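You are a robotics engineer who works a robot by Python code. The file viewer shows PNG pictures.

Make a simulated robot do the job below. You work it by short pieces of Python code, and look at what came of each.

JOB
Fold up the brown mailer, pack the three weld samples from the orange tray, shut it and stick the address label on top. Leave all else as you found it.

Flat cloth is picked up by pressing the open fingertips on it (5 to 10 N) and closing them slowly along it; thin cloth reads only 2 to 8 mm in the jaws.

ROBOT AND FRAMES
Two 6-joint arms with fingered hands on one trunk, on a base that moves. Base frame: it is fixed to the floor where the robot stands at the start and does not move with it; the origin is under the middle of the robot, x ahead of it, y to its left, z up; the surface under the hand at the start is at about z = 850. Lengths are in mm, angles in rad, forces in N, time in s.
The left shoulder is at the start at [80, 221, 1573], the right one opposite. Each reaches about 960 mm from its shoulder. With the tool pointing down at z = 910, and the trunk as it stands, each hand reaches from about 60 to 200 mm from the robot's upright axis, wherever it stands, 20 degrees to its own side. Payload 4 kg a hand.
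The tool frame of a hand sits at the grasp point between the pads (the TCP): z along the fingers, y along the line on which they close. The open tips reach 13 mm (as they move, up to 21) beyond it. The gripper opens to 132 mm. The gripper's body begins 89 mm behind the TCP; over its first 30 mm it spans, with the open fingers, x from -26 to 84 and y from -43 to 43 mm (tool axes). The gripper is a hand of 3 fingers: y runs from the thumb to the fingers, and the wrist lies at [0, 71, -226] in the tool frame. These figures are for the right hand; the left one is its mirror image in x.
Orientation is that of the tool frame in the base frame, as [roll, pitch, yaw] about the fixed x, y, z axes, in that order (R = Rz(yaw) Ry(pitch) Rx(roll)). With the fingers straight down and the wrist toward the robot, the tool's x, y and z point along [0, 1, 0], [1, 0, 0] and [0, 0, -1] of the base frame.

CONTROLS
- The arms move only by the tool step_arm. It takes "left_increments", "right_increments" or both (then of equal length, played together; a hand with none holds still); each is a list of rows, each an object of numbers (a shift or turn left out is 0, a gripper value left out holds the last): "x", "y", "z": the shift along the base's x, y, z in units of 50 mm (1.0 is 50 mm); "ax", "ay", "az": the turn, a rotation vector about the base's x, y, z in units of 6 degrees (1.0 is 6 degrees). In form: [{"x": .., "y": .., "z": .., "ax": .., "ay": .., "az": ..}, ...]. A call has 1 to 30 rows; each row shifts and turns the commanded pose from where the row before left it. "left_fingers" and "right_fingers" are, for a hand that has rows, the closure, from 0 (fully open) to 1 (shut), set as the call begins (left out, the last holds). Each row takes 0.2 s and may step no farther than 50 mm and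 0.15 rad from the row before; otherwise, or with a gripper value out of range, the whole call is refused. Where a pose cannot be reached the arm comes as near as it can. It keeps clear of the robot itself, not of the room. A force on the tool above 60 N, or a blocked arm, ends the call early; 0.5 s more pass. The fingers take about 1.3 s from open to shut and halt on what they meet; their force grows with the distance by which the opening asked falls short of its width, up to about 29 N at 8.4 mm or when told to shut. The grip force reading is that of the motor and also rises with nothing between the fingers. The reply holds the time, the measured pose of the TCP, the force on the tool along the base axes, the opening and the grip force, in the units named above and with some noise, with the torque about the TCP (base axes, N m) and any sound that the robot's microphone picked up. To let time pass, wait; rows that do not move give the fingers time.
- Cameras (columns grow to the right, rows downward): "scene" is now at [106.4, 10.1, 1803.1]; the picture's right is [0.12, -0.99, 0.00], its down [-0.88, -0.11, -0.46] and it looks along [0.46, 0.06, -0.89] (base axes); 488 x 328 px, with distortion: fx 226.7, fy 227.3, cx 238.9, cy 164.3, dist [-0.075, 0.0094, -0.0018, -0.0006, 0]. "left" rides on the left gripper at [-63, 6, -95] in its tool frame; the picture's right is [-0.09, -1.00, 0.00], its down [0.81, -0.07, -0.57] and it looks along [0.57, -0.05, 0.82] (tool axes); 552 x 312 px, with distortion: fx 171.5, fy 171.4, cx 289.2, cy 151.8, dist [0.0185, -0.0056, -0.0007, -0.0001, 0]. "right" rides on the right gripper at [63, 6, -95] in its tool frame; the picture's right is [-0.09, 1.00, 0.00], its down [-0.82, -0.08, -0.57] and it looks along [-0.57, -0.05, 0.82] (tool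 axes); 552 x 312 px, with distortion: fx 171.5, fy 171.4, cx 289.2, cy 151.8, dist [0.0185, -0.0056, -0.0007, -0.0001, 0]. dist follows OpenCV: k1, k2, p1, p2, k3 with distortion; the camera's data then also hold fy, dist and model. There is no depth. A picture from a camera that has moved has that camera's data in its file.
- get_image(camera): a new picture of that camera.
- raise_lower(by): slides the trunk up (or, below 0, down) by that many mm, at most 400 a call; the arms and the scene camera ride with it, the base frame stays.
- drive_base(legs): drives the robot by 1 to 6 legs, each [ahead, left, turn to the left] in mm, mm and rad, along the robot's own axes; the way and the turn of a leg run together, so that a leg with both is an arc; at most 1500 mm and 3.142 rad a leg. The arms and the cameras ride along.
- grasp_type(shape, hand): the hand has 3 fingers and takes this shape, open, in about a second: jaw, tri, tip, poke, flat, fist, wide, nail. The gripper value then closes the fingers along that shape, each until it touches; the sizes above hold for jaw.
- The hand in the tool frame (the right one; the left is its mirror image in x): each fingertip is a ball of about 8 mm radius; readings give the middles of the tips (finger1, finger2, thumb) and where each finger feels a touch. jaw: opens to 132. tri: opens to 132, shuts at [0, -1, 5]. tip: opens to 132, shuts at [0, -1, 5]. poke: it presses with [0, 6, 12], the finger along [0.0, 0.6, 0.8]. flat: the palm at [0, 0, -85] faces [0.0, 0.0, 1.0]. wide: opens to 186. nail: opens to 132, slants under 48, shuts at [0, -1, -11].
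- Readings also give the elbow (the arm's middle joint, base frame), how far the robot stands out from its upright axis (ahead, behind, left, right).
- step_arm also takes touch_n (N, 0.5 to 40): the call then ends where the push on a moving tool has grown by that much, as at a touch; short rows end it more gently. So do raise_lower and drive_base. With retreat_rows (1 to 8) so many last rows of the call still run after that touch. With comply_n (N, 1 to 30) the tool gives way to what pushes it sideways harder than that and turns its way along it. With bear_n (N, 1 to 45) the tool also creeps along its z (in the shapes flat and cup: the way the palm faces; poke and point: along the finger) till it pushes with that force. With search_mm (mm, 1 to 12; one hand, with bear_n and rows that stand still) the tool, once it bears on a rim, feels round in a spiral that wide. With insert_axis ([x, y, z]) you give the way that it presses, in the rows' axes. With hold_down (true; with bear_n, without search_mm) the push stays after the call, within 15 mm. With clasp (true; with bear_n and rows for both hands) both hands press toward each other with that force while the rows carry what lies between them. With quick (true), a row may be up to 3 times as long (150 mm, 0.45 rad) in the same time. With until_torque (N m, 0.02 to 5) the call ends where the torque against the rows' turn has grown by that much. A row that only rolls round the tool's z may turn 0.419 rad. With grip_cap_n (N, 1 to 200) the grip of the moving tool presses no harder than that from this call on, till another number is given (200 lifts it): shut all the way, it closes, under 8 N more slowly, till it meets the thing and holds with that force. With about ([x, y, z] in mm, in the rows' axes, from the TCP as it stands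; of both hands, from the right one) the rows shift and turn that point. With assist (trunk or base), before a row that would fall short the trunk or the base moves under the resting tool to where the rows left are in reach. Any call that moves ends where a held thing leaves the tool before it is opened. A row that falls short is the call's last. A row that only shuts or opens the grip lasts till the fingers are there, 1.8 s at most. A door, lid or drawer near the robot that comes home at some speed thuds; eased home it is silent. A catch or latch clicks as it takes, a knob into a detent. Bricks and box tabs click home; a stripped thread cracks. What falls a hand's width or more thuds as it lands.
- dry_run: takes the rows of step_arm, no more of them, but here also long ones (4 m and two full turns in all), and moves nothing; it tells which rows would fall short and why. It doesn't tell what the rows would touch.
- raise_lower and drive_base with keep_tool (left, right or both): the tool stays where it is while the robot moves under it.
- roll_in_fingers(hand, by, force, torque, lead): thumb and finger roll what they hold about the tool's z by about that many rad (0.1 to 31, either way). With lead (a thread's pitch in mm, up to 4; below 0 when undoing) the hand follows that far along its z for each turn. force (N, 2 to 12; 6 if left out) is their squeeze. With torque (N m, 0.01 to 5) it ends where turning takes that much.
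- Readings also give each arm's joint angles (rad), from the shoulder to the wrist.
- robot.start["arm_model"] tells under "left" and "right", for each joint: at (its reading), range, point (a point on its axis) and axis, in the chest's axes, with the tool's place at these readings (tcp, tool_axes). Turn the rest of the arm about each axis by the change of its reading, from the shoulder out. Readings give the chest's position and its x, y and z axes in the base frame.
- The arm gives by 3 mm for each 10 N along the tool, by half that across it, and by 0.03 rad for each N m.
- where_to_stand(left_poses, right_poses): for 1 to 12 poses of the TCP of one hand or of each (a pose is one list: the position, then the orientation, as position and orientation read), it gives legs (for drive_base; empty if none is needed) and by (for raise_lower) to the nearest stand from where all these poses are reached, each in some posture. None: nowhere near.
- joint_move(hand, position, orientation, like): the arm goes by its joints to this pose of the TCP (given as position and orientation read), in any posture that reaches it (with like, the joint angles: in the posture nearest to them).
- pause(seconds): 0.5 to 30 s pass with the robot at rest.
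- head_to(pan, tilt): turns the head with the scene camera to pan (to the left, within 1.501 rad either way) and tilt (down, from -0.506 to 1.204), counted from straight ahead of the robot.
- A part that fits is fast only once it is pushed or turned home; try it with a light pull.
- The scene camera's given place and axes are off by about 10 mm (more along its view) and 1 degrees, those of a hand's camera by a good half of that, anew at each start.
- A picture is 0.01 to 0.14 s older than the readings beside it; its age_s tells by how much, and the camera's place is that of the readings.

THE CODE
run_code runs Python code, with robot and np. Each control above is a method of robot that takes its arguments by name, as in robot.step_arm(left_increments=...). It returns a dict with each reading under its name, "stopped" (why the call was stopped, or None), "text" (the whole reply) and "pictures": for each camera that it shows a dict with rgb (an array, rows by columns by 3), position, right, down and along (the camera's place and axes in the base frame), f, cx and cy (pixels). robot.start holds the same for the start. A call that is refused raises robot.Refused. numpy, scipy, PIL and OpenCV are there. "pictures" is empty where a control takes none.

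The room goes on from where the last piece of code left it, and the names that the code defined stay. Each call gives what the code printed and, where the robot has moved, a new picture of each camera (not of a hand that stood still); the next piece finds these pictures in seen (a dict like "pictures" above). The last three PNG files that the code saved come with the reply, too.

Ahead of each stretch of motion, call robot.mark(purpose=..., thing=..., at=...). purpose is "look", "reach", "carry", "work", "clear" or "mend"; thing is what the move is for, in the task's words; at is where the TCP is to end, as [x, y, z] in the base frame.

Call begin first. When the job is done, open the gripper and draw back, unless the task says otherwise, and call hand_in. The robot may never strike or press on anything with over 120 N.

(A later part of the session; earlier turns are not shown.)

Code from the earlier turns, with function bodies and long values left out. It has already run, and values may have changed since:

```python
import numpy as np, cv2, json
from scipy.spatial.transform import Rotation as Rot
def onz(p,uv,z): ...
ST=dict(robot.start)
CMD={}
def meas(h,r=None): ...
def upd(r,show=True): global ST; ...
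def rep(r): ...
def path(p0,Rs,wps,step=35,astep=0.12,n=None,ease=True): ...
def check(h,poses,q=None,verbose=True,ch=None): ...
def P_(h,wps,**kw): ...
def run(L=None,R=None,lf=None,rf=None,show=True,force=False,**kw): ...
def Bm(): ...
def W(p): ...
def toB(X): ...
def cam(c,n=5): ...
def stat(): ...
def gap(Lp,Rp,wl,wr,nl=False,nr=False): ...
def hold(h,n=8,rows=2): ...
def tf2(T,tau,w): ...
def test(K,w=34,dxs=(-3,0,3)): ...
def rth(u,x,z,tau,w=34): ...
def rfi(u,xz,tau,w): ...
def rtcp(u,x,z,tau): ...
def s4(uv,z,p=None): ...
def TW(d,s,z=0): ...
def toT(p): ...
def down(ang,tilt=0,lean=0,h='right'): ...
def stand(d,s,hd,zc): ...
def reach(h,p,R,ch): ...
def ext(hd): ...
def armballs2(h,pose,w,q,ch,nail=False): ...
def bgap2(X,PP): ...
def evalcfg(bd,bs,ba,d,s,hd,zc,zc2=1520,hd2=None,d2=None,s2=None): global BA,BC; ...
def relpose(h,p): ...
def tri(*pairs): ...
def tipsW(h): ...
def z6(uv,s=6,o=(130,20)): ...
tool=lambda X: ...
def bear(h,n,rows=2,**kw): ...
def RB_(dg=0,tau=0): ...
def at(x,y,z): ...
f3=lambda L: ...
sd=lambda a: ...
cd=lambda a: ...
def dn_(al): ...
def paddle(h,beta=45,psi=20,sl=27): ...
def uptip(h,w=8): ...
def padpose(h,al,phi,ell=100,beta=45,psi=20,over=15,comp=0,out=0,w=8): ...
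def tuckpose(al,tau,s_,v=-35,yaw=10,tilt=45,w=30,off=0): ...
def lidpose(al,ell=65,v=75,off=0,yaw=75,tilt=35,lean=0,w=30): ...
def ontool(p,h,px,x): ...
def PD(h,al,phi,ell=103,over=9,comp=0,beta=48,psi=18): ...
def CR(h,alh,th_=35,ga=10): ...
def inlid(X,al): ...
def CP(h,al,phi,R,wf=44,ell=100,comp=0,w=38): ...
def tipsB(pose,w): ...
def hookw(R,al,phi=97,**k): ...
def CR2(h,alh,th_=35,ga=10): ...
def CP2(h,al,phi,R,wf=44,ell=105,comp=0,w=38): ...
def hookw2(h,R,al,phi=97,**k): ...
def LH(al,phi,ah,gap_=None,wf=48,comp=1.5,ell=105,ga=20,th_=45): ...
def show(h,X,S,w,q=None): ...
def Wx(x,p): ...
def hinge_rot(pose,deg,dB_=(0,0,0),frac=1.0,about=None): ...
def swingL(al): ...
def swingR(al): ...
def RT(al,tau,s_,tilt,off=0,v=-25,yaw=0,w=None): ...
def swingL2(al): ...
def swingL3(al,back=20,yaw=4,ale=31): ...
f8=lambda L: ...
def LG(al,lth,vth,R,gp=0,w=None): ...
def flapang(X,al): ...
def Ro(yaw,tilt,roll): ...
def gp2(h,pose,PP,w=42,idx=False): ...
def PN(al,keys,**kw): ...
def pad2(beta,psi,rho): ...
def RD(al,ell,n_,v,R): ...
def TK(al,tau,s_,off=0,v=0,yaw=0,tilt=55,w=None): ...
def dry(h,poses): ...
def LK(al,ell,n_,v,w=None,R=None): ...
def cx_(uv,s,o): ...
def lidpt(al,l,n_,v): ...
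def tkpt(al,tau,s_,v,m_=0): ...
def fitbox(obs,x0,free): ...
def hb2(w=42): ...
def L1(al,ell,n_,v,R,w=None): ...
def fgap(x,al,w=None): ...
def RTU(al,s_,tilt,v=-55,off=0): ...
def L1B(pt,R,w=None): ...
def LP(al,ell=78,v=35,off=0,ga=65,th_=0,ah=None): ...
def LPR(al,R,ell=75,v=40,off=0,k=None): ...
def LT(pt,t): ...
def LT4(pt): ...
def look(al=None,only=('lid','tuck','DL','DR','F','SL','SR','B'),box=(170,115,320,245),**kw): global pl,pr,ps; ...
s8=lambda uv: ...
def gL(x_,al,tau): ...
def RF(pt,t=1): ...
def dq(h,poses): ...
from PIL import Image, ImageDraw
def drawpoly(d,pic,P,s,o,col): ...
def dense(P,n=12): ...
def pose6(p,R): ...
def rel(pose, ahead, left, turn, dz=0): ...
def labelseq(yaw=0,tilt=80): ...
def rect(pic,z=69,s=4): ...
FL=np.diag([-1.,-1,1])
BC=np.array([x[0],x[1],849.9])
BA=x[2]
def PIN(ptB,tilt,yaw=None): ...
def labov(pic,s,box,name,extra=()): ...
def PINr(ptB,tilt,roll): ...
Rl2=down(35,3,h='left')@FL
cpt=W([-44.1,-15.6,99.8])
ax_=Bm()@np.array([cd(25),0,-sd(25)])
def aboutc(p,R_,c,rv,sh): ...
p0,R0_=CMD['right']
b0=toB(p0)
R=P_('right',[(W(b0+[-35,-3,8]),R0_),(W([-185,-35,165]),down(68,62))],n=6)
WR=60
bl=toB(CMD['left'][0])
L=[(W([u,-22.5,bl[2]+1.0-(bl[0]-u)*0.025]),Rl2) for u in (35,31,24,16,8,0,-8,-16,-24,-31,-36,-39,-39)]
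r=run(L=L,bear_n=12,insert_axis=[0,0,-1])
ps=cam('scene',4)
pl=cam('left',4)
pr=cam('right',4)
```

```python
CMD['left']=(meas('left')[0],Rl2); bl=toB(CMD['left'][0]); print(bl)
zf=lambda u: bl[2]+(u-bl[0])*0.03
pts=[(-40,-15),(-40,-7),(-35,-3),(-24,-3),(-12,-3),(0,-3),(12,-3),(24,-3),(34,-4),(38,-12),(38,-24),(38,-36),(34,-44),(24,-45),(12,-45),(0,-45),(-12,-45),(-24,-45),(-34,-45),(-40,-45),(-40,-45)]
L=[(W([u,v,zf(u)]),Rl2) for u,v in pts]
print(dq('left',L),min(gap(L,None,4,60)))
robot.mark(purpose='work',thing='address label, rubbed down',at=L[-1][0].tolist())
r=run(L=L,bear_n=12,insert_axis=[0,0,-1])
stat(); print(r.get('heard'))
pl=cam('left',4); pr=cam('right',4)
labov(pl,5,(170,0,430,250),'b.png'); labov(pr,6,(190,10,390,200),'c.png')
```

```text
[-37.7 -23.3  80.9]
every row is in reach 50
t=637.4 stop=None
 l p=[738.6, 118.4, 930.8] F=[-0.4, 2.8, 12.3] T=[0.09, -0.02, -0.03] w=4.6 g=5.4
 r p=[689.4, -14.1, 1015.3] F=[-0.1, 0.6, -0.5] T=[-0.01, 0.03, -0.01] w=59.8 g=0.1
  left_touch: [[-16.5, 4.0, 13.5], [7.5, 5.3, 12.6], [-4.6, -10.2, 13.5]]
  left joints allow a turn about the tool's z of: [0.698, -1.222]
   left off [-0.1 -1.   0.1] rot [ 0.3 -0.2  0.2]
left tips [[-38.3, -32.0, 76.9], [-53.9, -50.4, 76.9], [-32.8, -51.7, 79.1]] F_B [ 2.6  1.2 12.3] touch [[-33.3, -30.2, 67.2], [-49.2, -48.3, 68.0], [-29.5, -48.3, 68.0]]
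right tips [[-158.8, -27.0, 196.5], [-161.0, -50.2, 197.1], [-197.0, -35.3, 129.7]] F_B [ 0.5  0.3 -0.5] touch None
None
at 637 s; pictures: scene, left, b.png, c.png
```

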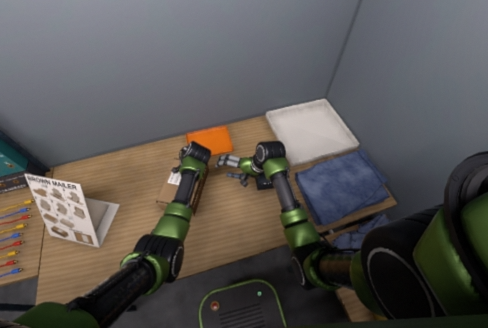

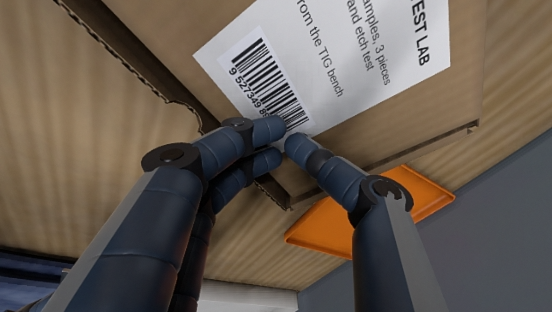

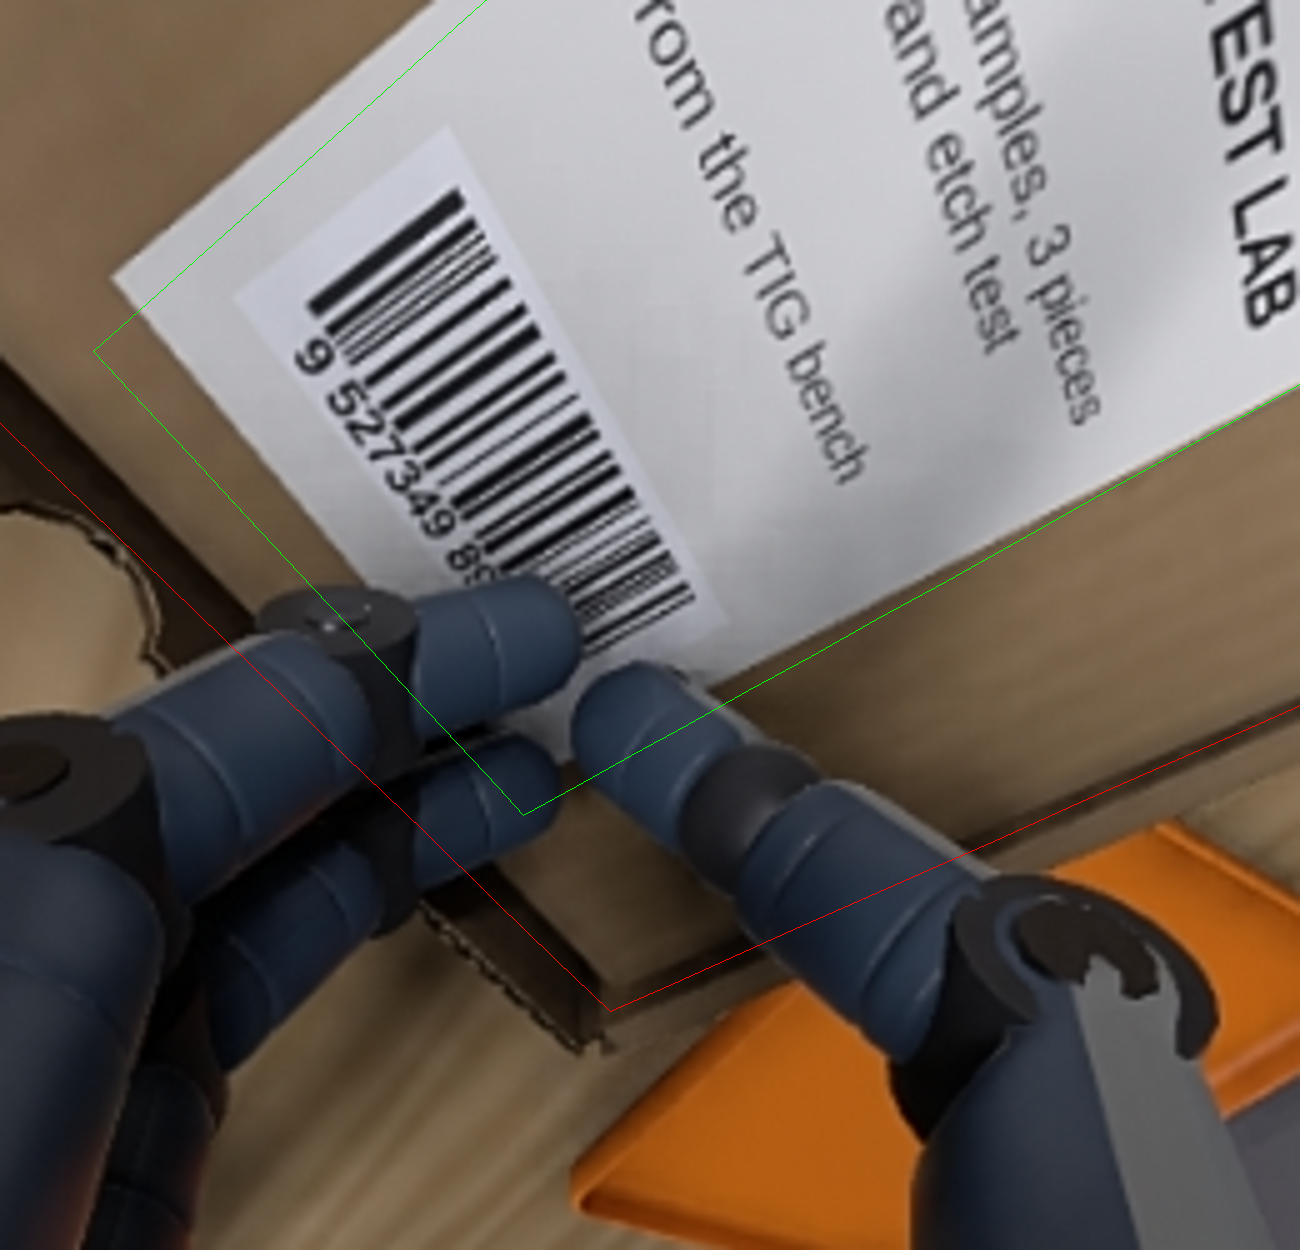

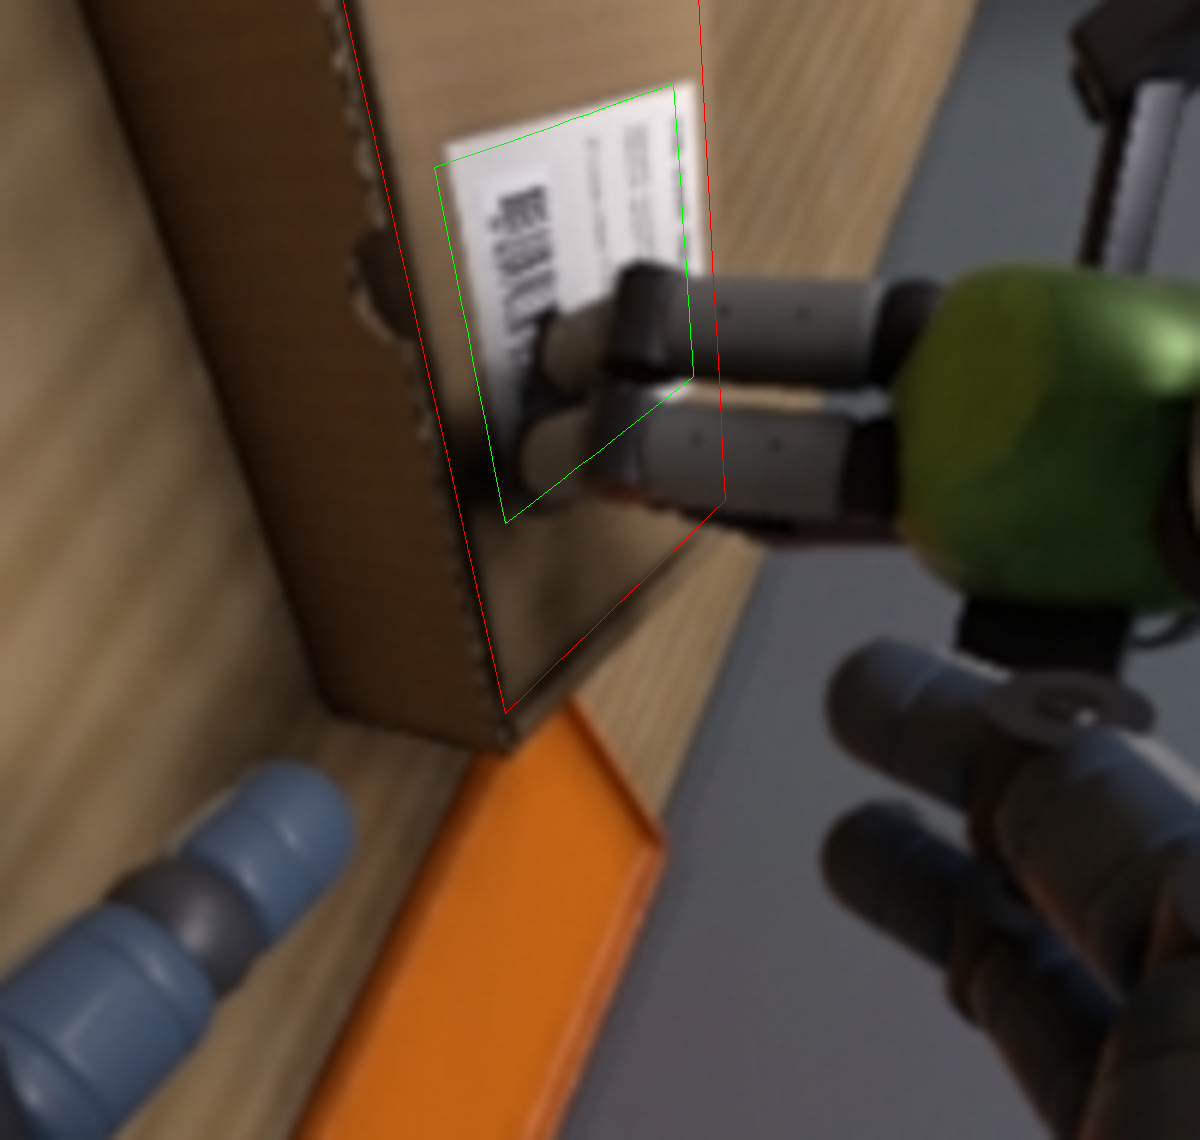

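```python
oo=np.array([170,0])
for k,uv,z in [('lid front-right',(607,990),66.5),('lid front edge left',(0,358),66.5),('wall top right',(580,1050),68),('wall top mid',(430,912),68),('label nl',(110,277),67.5),('label near edge',(365,585),67.5),('label right edge',(720,672),68.5),('label right edge far',(1295,385),71)]:
    print(k,toB(onz(pl,cx_(uv,5,oo),849.9+z)[0]).round(1))
ps=cam('scene',4)
I=rect(pl,z=68); Image.fromarray(np.clip(I*1.3,0,255).astype(np.uint8)).save('a.png')
Image.fromarray(np.asarray(pl['rgb']).astype(np.uint8)).crop((380,0,520,170)).resize((980,1190),Image.BICUBIC).save('b.png')
I=rect(pr,z=68); Image.fromarray(np.clip(I*1.3,0,255).astype(np.uint8)).save('c.png')
```

```text
lid front-right [ -70.1 -102.3   66.5]
lid front edge left [-67.1  23.1  66.5]
wall top right [ -82.7 -112.3   68. ]
wall top mid [-82.2 -66.8  68. ]
label nl [-51.   21.8  67.5]
label near edge [-52.4 -17.6  67.5]
label right edge [-20.9 -53.8  68.5]
label right edge far [ 50.1 -56.8  71. ]
at 637 s; pictures: a.png, b.png, c.png
```

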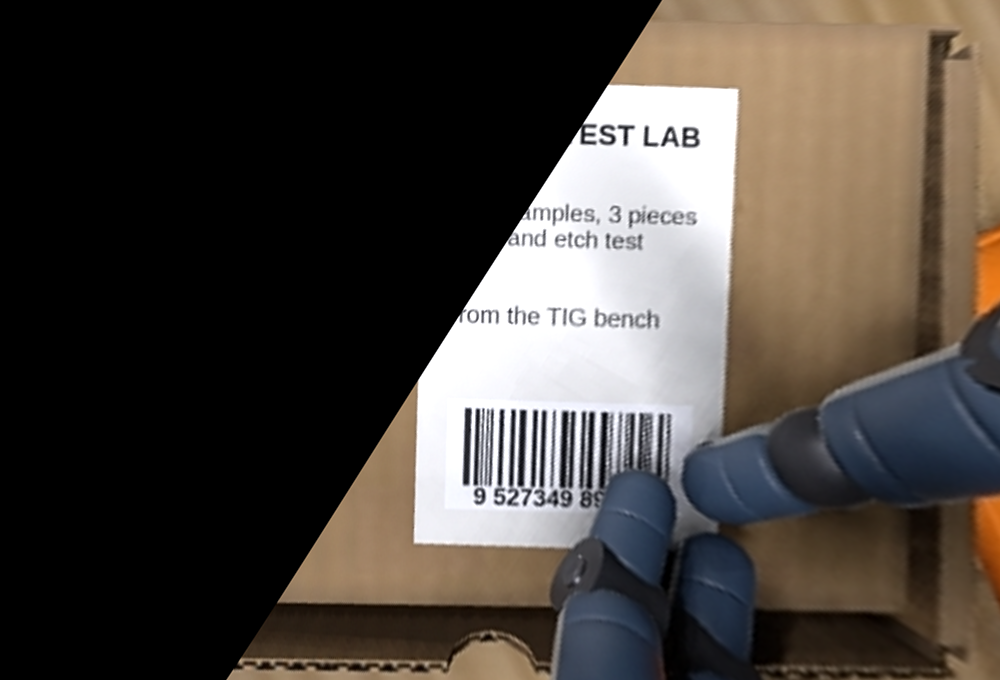

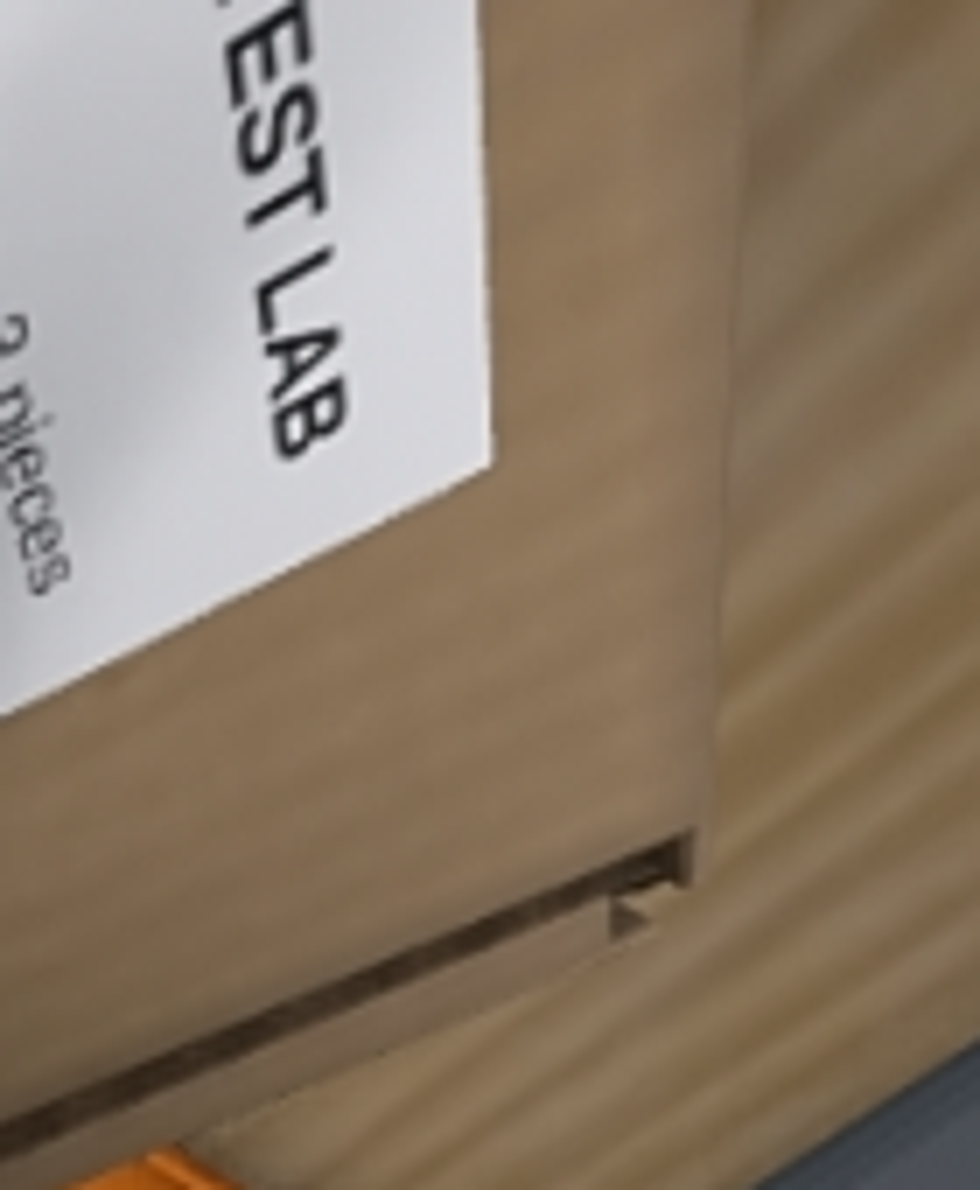

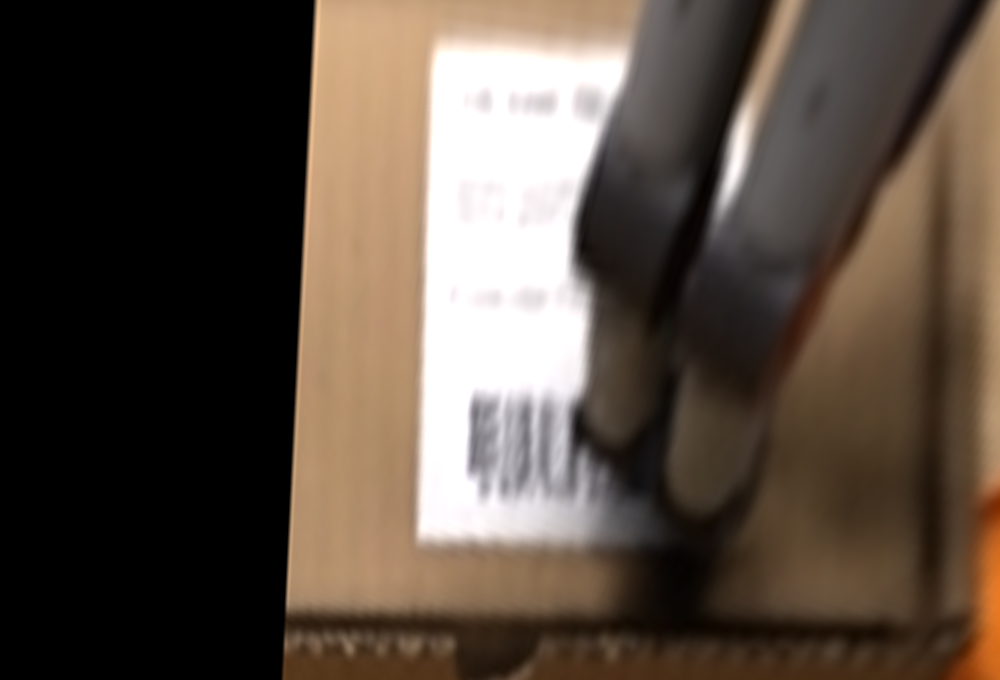

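```python
Rw=down(BA-1.2,0,h='left')@FL
CMD['left']=(meas('left')[0],Rl2); bl=toB(CMD['left'][0])
L=[(W(bl+[0,0,5]),Rl2)]+path(W(bl+[0,0,5]),Rl2,[(W(bl+[3,6,25]),Rl2),(W([-2,45,112]),Rw)],n=8)
full=L+[(W([-2,45,z]),Rw) for z in (90,70,52)]
print(dq('left',full),check('left',full,verbose=False)[1:],gap(full,None,132,60))
robot.mark(purpose='mend',thing='mailer, squared front to back',at=W([-2,45,52]).tolist())
r=run(L=L)
r=upd(robot.grasp_type(shape='wide',hand='left')); print(ST['left_fingertips'],ST['left_gripper_width'])
stat()
look(-1.5,only=('lid','F','SL','SR','B'),tuck=88,box=(130,120,280,250))
```

```text
every row is in reach ([], np.float64(0.42924858711668845)) [53, 59, 63, 69, 75, 81, 88, 95, 103, 94, 82, 72]
t=638.4 stop=stopped in row 3 (left hand): the held thing left the tool; the commanded pose is now the measured one
 l p=[735.1, 118.8, 934.1] F=[-0.8, 0.2, -0.8] T=[0.01, 0.03, 0.04] w=3.2 g=0.0
 r p=[689.8, -14.5, 1015.1] F=[-0.3, -0.7, -0.7] T=[0.0, 0.01, -0.02] w=59.8 g=0.0
  left joints allow a turn about the tool's z of: [0.698, -1.396]
  stopped in row 3 (left hand): the held thing left the tool; the commanded pose is now the measured one
   left off [ 71.6 -63.  -27.8] rot [  2.5  -1.6 -36.7]
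t=639.3 stop=None
 l p=[735.9, 118.9, 933.4] F=[-0.6, -0.1, 0.0] T=[0.0, -0.01, 0.03] w=185.1 g=0.0
 r p=[690.8, -14.7, 1013.9] F=[-0.1, -0.2, 0.1] T=[0.0, 0.01, -0.06] w=59.8 g=0.1
[[-11.7, 100.0, -11.0], [11.3, 99.9, -10.2], [-0.1, -97.0, -9.7]] 185.1
left tips [[-113.1, 28.8, 89.3], [-127.1, 10.6, 88.5], [34.5, -101.9, 98.2]] F_B [-0.3  0.5  0. ] touch None
right tips [[-159.0, -28.5, 195.1], [-161.2, -51.7, 195.7], [-197.1, -36.7, 128.3]] F_B [-0.2  0.   0.1] touch None
at 639 s; pictures: scene, left, a.png, b.png, c.png
```

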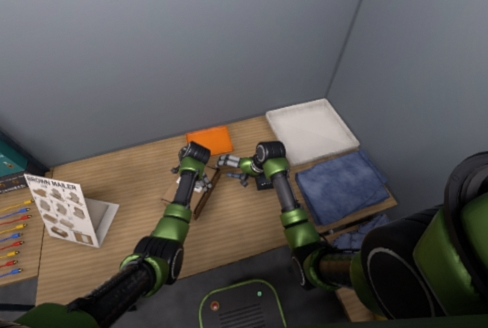

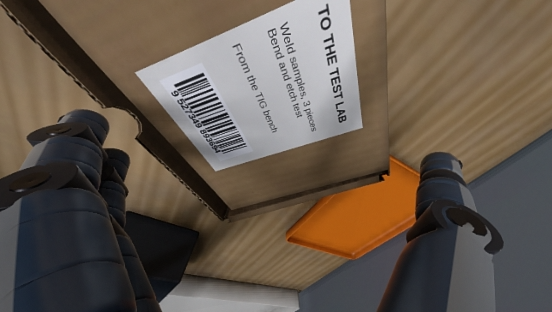

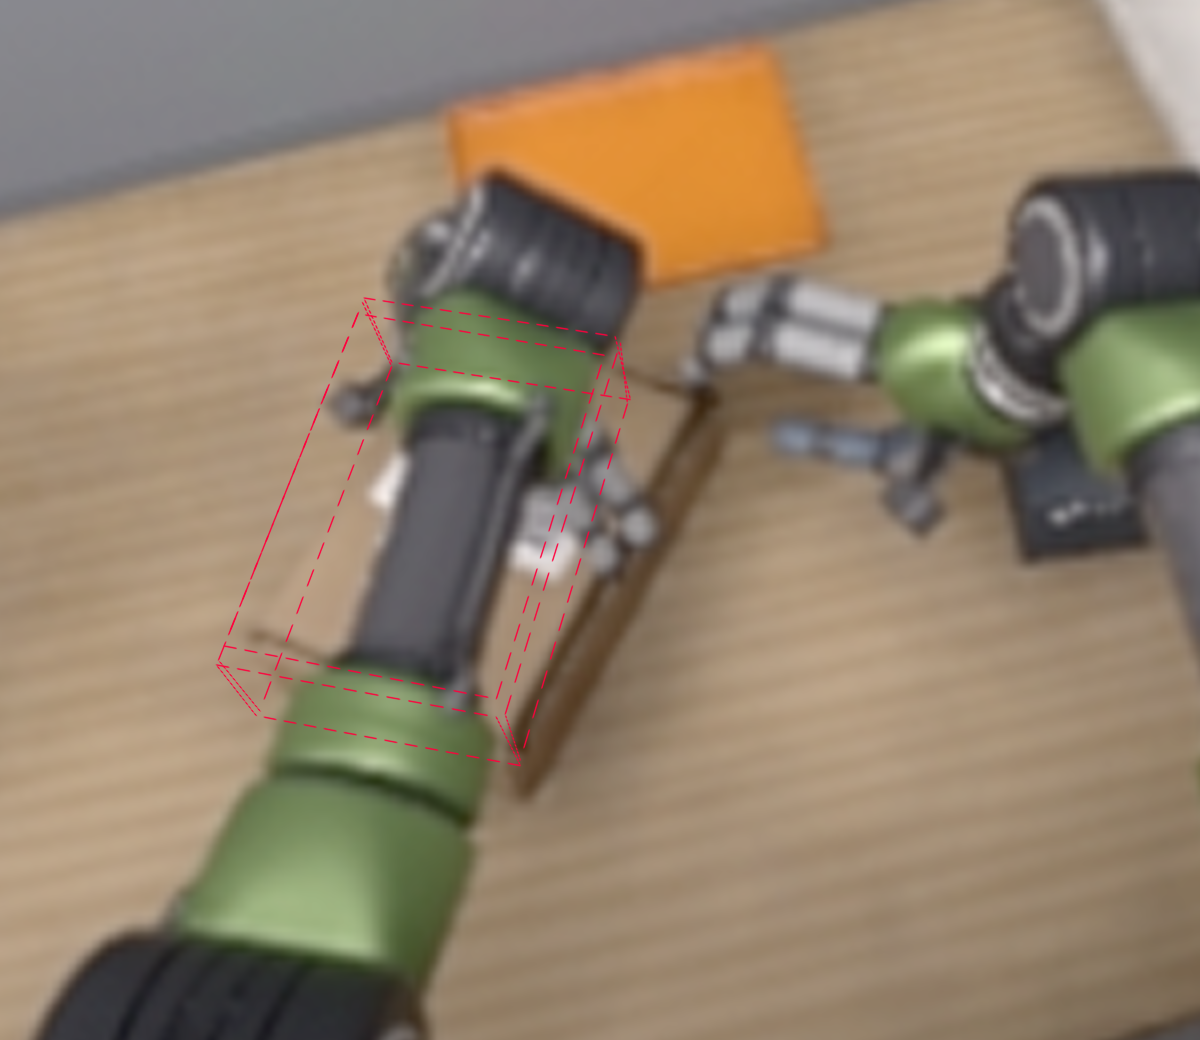

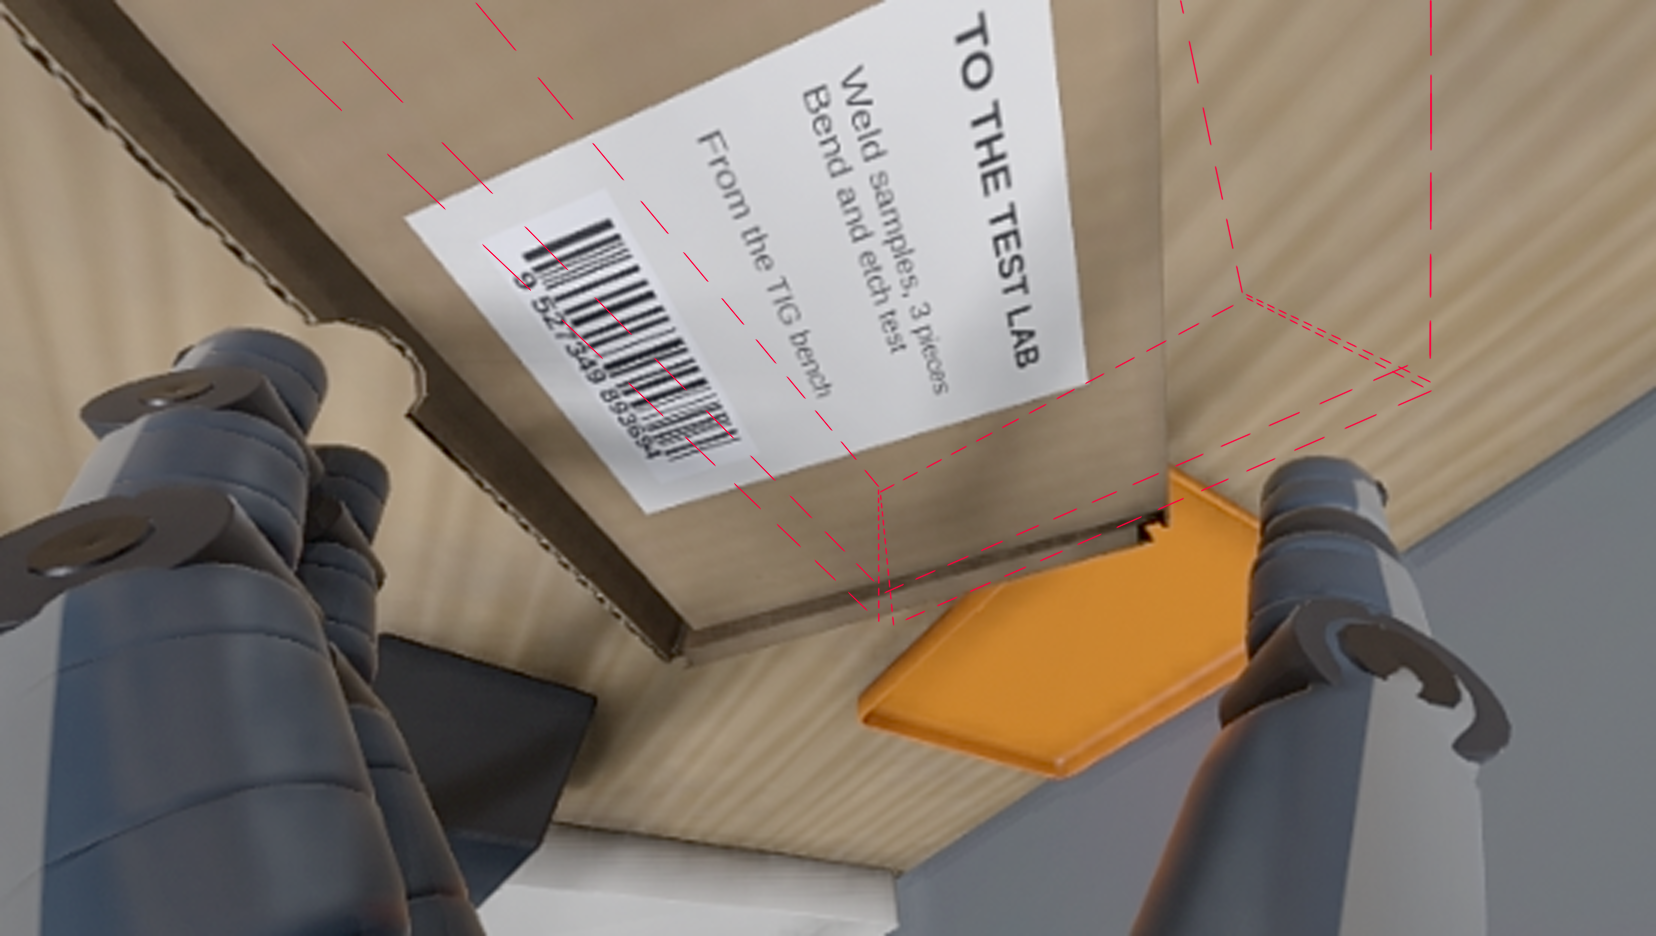

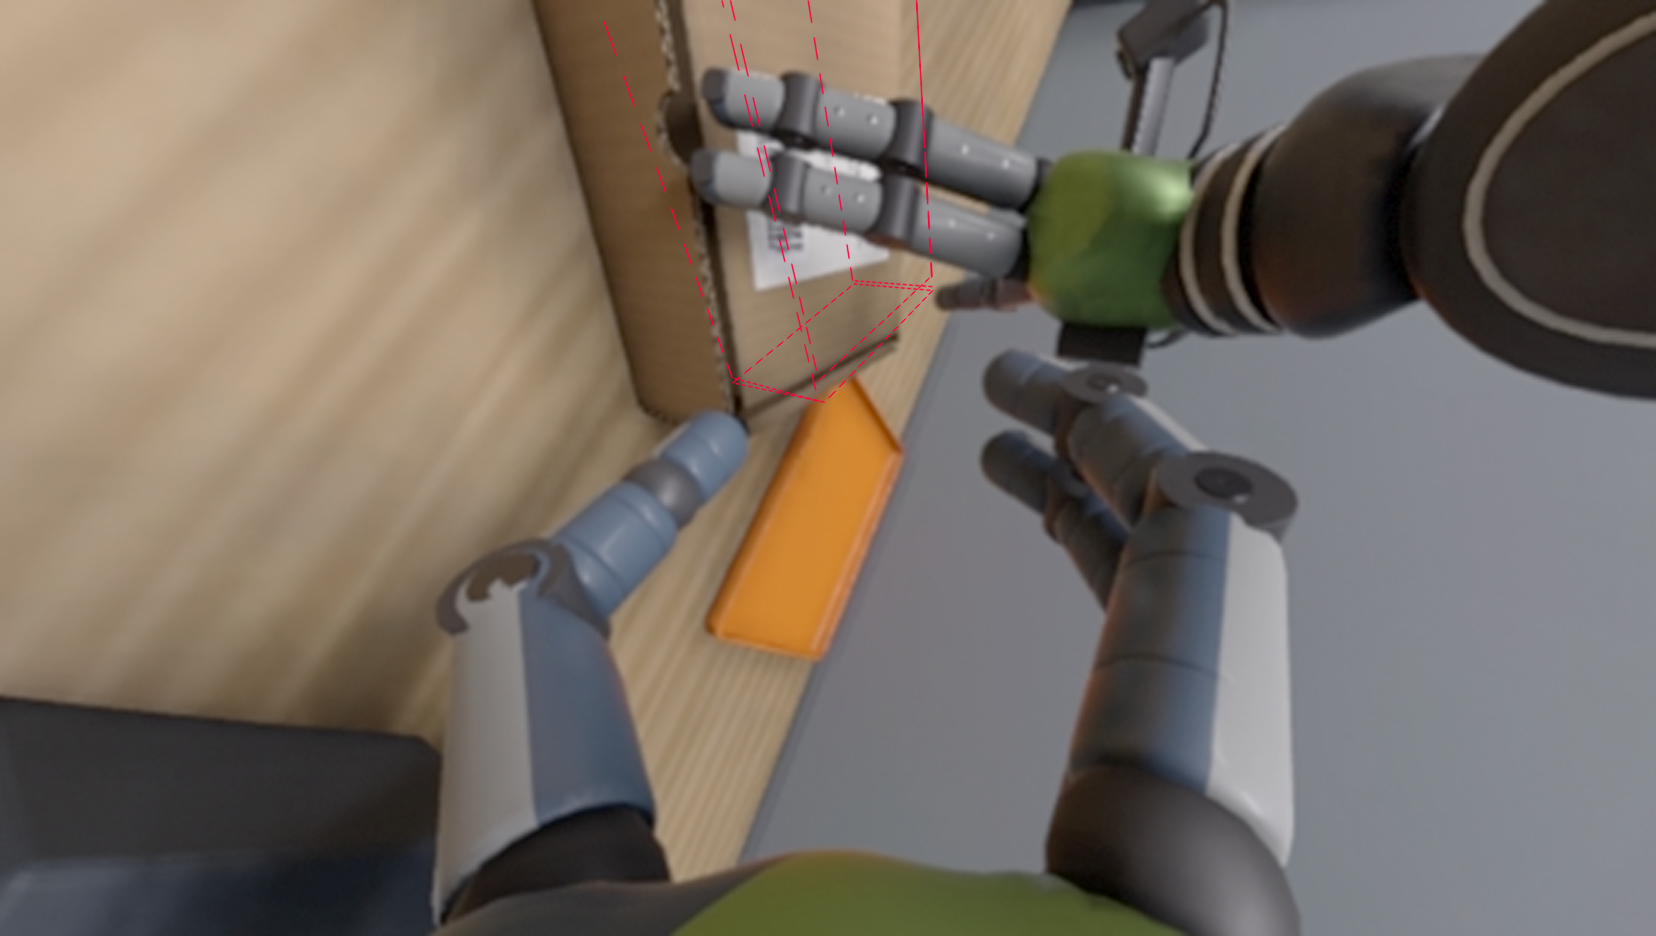

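```python
so=np.array([130,120])
# x[3]: u of the front wall's top, x[4]: u of the lid's front edge
obs=[(pl,f3((312,322)),lambda x:np.array([x[3],11,68]),1),(pl,f3((410,415)),lambda x:np.array([x[3],-11,68]),1),(pl,f3((668,660)),lambda x:np.array([x[3],-112,68]),0.7),
     (pl,f3((685,630)),lambda x:np.array([x[4],-104.5,67.5]),0.7),(pl,f3((1165,513)),lambda x:np.array([x[4]+146,-105,70.5]),0.7),(pl,f3((688,667)),np.array([-74,-117,71]),0.7),(pl,f3((1160,540)),np.array([74,-117,70]),0.5),
     (pr,f3((642,406)),np.array([-76,-117,0]),1),(pr,f3((671,92)),lambda x:np.array([x[3],11,68]),0.7),(pr,f3((686,165)),lambda x:np.array([x[3],-11,68]),0.7),
     (ps,cx_((527,800),8,so),np.array([-76,117.5,0]),1),(ps,cx_((712,398),8,so),lambda x:np.array([x[3],-113,68]),1),(ps,cx_((252,635),8,so),lambda x:np.array([x[4]+143,106,70]),1)]
x=fitbox(obs,[BC[0]-10,BC[1]-35,BA-10,-82,-68],[0,1,2,3,4]); print(toB([x[0],x[1],849.9]))
BC=np.array([x[0],x[1],849.9]); BA=x[2]
I=rect(pl,z=68); Image.fromarray(np.clip(I*1.2,0,255).astype(np.uint8)).save('a.png')
stat()
```

```text
fit [691.8 135.4  60.1 -84.3 -70.8] res [2.1, -0.2, 0.4, -1.4, -0.6, -0.9, 1.1, 0.5, -0.6, -0.7, 2.5, -0.5, -0.3, -0.1, -2.1, 1.0, -2.9, -2.0, -2.9, -0.1, 0.2, 0.8, 1.7, 0.2, 1.8, -0.9]
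[-38.2   4.5   0. ]
left tips [[-78.4, 6.7, 89.3], [-88.0, -14.2, 88.5], [95.0, -87.2, 98.2]] F_B [-0.4  0.5  0. ] touch None
right tips [[-110.1, -59.6, 195.1], [-107.1, -82.7, 195.7], [-145.5, -76.2, 128.3]] F_B [-0.2 -0.   0.1] touch None
at 639 s; pictures: a.png
```

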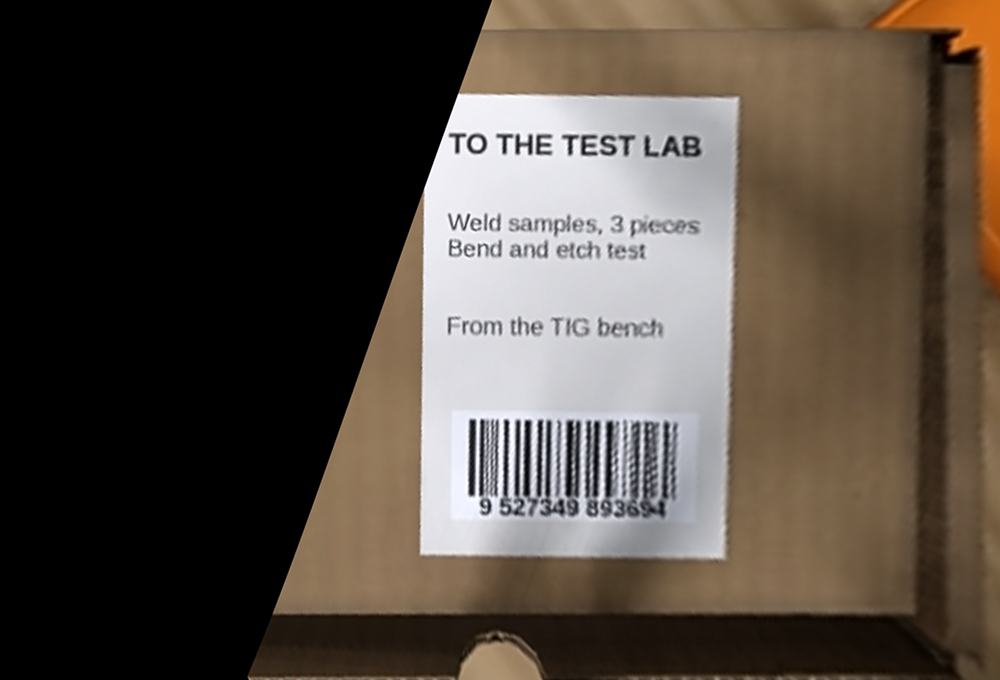

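```python
Rw=down(BA-0.5,0,h='left')@FL
for h in ('left','right'): CMD[h]=meas(h)
bl=toB(CMD['left'][0]); print(bl)
L=P_('left',[(W([-2.3,-30,90]),Rw)],n=6)+[(W([-2.3,-30,z]),Rw) for z in (88,80,70)]
R=P_('right',[(np.array([620,-95,1050.]),down(48,62))],n=8)
print(dq('left',L+[(W([-2.3,-30,44]),Rw)]),dq('right',R),gap(L,R,132,132))
robot.mark(purpose='mend',thing='mailer, squared front to back',at=W([-2.3,-30,46]).tolist())
r=run(L=L,R=R,rf=0.0)
stat()
pl=cam('left',4); pr=cam('right',4)
Image.fromarray(np.asarray(pl['rgb']).astype(np.uint8)).resize((1656,936),Image.BICUBIC).save('b.png')
Image.fromarray(np.asarray(pr['rgb']).astype(np.uint8)).resize((1656,936),Image.BICUBIC).save('c.png')
```

```text
[  7.6 -46.4  83.5]
every row is in reach every row is in reach [25, 25, 27, 31, 37, 45, 53, 61, 58]
t=642.5 stop=None
 l p=[715.8, 118.6, 923.0] F=[-0.9, 0.0, 0.0] T=[0.02, -0.02, 0.03] w=185.9 g=0.0
 r p=[619.0, -95.9, 1050.6] F=[-0.5, 0.1, -0.4] T=[0.01, -0.03, 0.0] w=131.7 g=0.1
  left joints allow a turn about the tool's z of: [1.047, -1.047]
  right joints allow a turn about the tool's z of: [4.014, -1.745]
   left off [-0.9  0.1  3.1] rot [ 0.3 -0.3  0.4]
   right off [-1.  -0.9  0.6] rot [-0.   0.   0.1]
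left tips [[-104.7, -17.0, 84.5], [-104.8, -41.2, 86.0], [100.2, -29.9, 89.5]] F_B [-0.4  0.8  0. ] touch None
right tips [[-195.5, -48.9, 263.4], [-201.6, -72.0, 263.2], [-268.3, -45.8, 133.5]] F_B [-0.2  0.5 -0.4] touch None
at 643 s; pictures: scene, right, left, b.png, c.png
```

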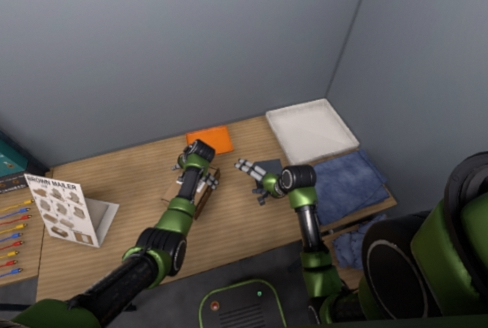

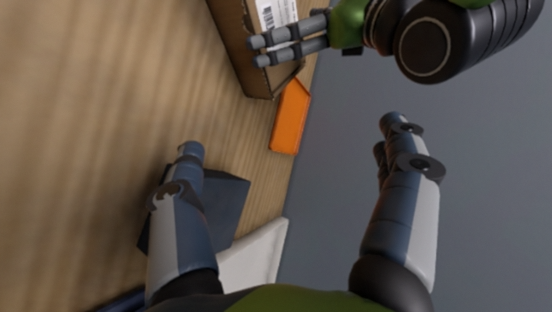

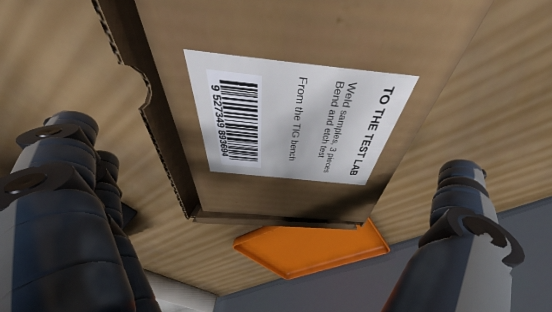

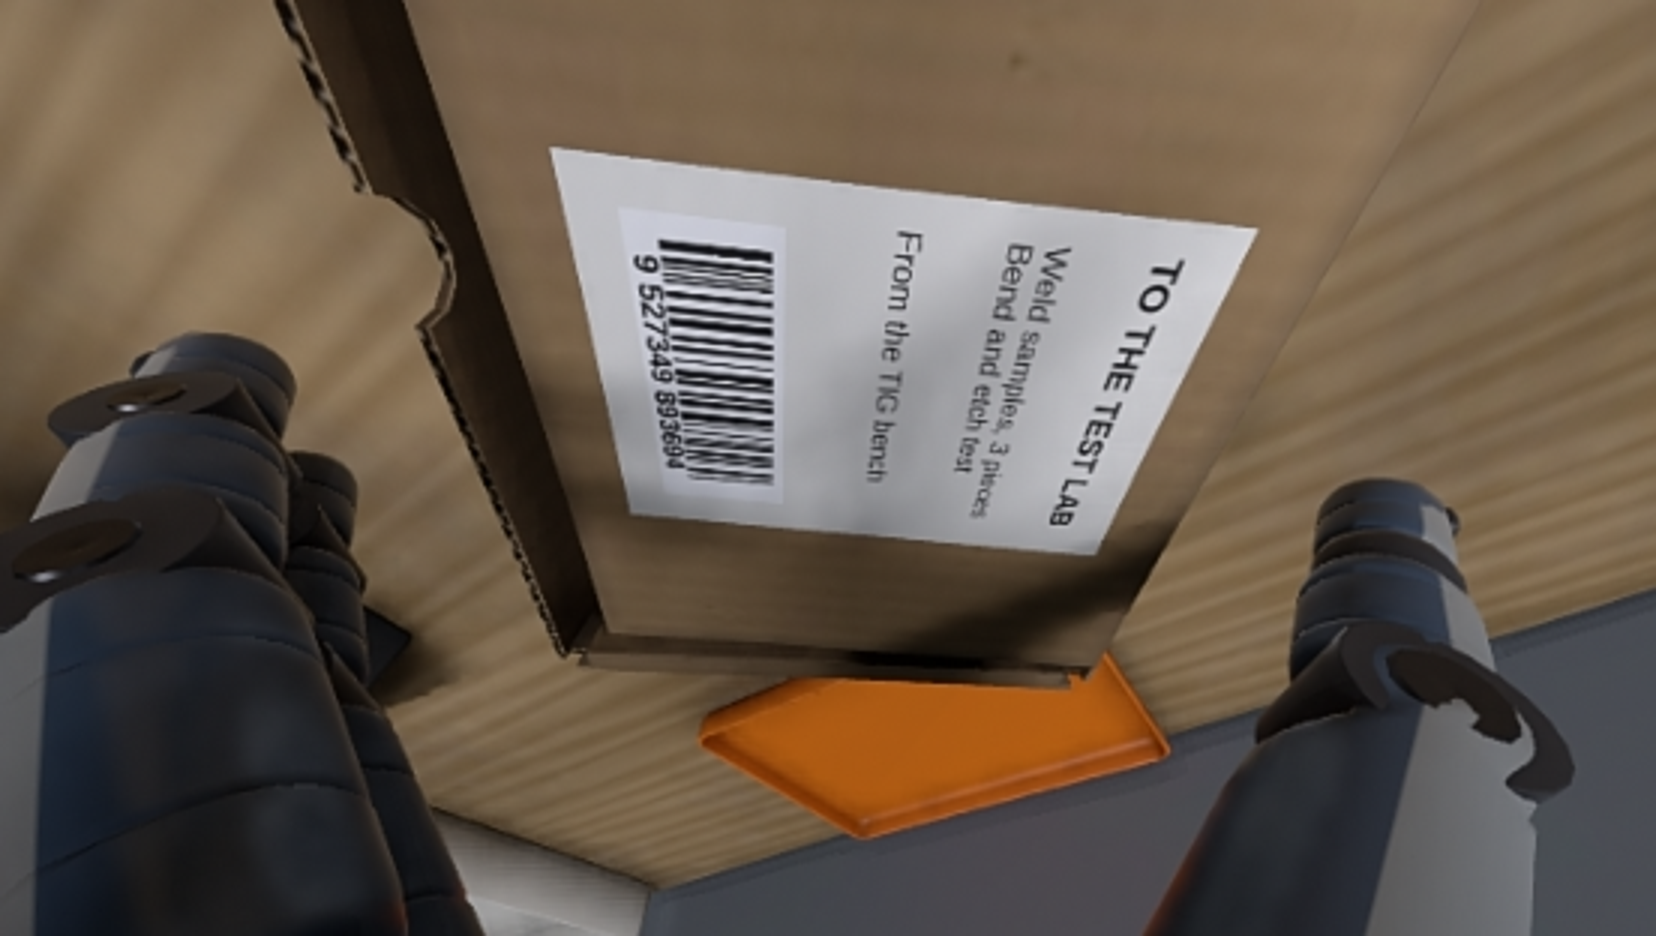

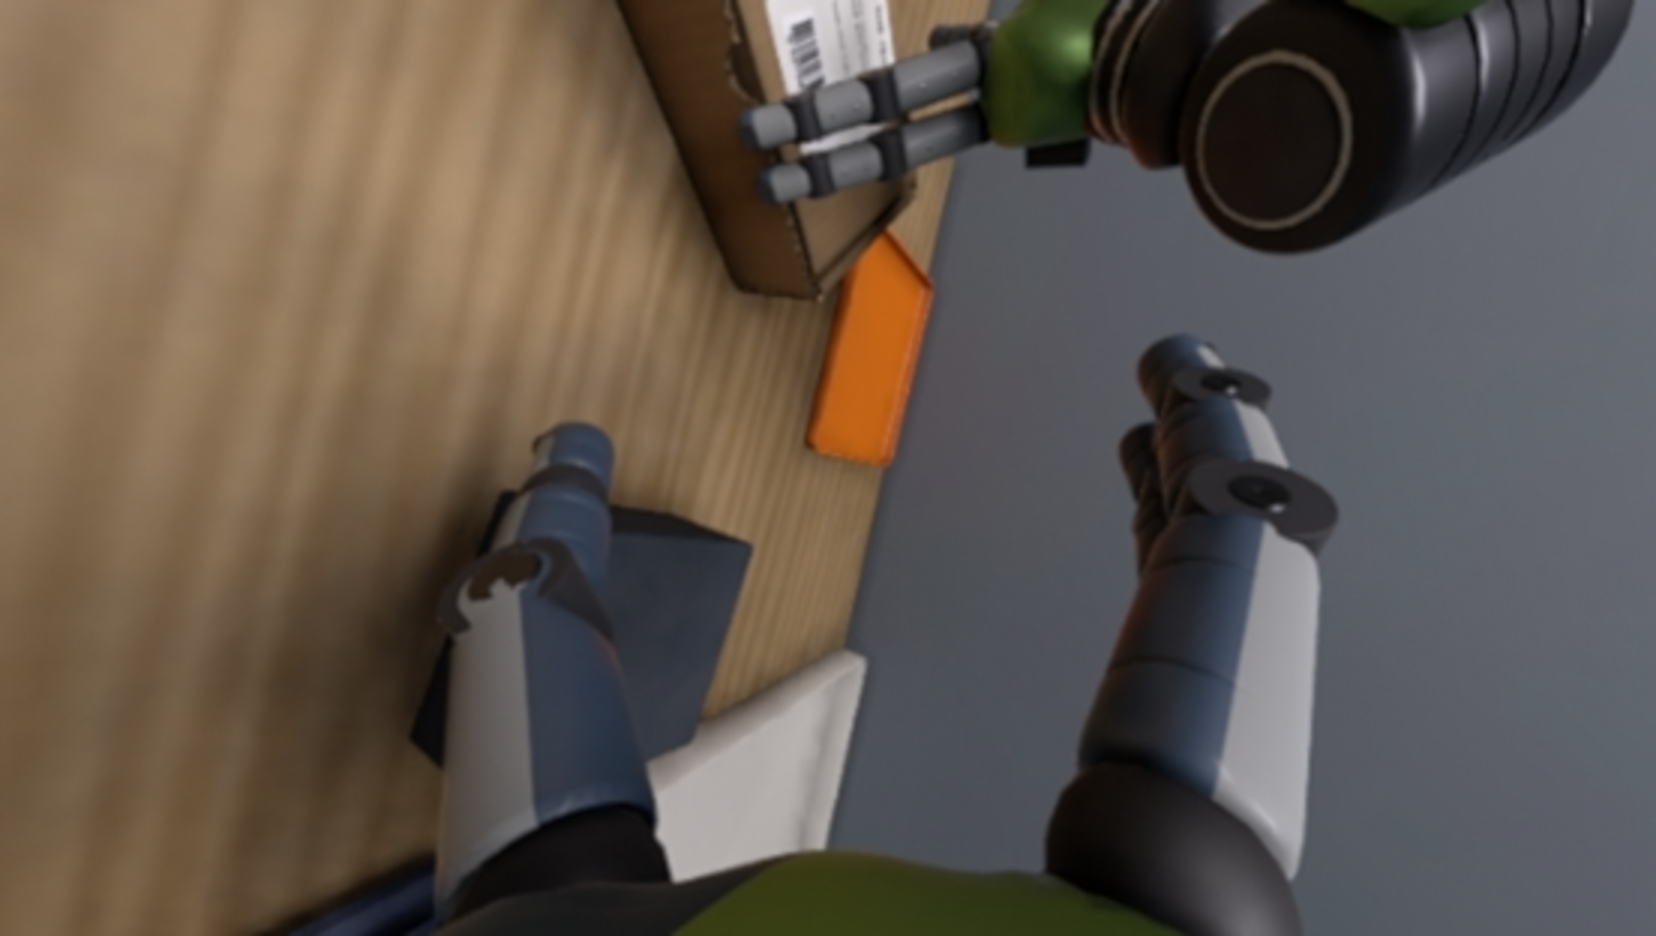

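```python
L=[(W([u,-30,z]),Rw) for u,z in [(-1.5,62),(-1,53),(-0.5,46),(-0.5,43)]]
r=run(L=L)
if not r['stopped']:
    r=run(L=[L[-1]]*4,lf=0.27,grip_cap_n=12)
stat(); print(r.get('heard'),ST['left_fingertips'])
pl=cam('left',4); pr=cam('right',4)
Image.fromarray(np.asarray(pl['rgb']).astype(np.uint8)).resize((1656,936),Image.BICUBIC).save('b.png')
Image.fromarray(np.asarray(pr['rgb']).astype(np.uint8)).crop((190,0,340,120)).resize((1200,960),Image.BICUBIC).save('c.png')
```

```text
t=643.7 stop=None
 l p=[717.7, 118.0, 893.3] F=[-0.1, -0.1, 0.3] T=[-0.01, 0.03, -0.03] w=185.9 g=0.1
 r p=[618.7, -95.4, 1050.7] F=[-0.3, 0.3, -0.8] T=[0.01, -0.01, 0.0] w=131.7 g=0.0
  left joints allow a turn about the tool's z of: [1.047, -0.698]
   left off [ 0.1 -2.   0.4] rot [ 0.4 -0.2  0.4]
t=645.6 stop=None
 l p=[718.3, 118.3, 894.0] F=[1.5, 0.1, 2.2] T=[-0.03, -0.01, 0.01] w=168.7 g=4.8
 r p=[618.7, -95.4, 1050.7] F=[0.0, -0.5, 0.4] T=[0.02, 0.0, -0.04] w=131.7 g=0.1
  left_mean force: [0.18, 0.09, 1.54]
  left_touch: [[-12.3, 78.3, -25.3], [11.2, 79.2, -24.9], [0.3, -76.0, -24.3]]
  right_mean force: [0.03, 0.03, 0.04]
  left joints allow a turn about the tool's z of: [1.047, -0.698]
   left off [ 0.7 -1.7  1.1] rot [ 0.3 -0.3  0.4]
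left tips [[-96.1, -19.4, 51.0], [-95.3, -43.0, 50.3], [92.3, -31.3, 53.6]] F_B [ 0.8 -1.3  2.2] touch [[-80.1, -19.0, 68.8], [-81.1, -42.5, 68.4], [74.2, -31.9, 69.0]]
right tips [[-195.3, -48.4, 263.5], [-201.3, -71.5, 263.3], [-268.0, -45.2, 133.6]] F_B [-0.4 -0.2  0.4] touch None
None [[-11.9, 94.4, -7.6], [11.7, 93.6, -6.9], [-0.4, -94.0, -8.8]]
at 646 s; pictures: scene, left, b.png, c.png
```

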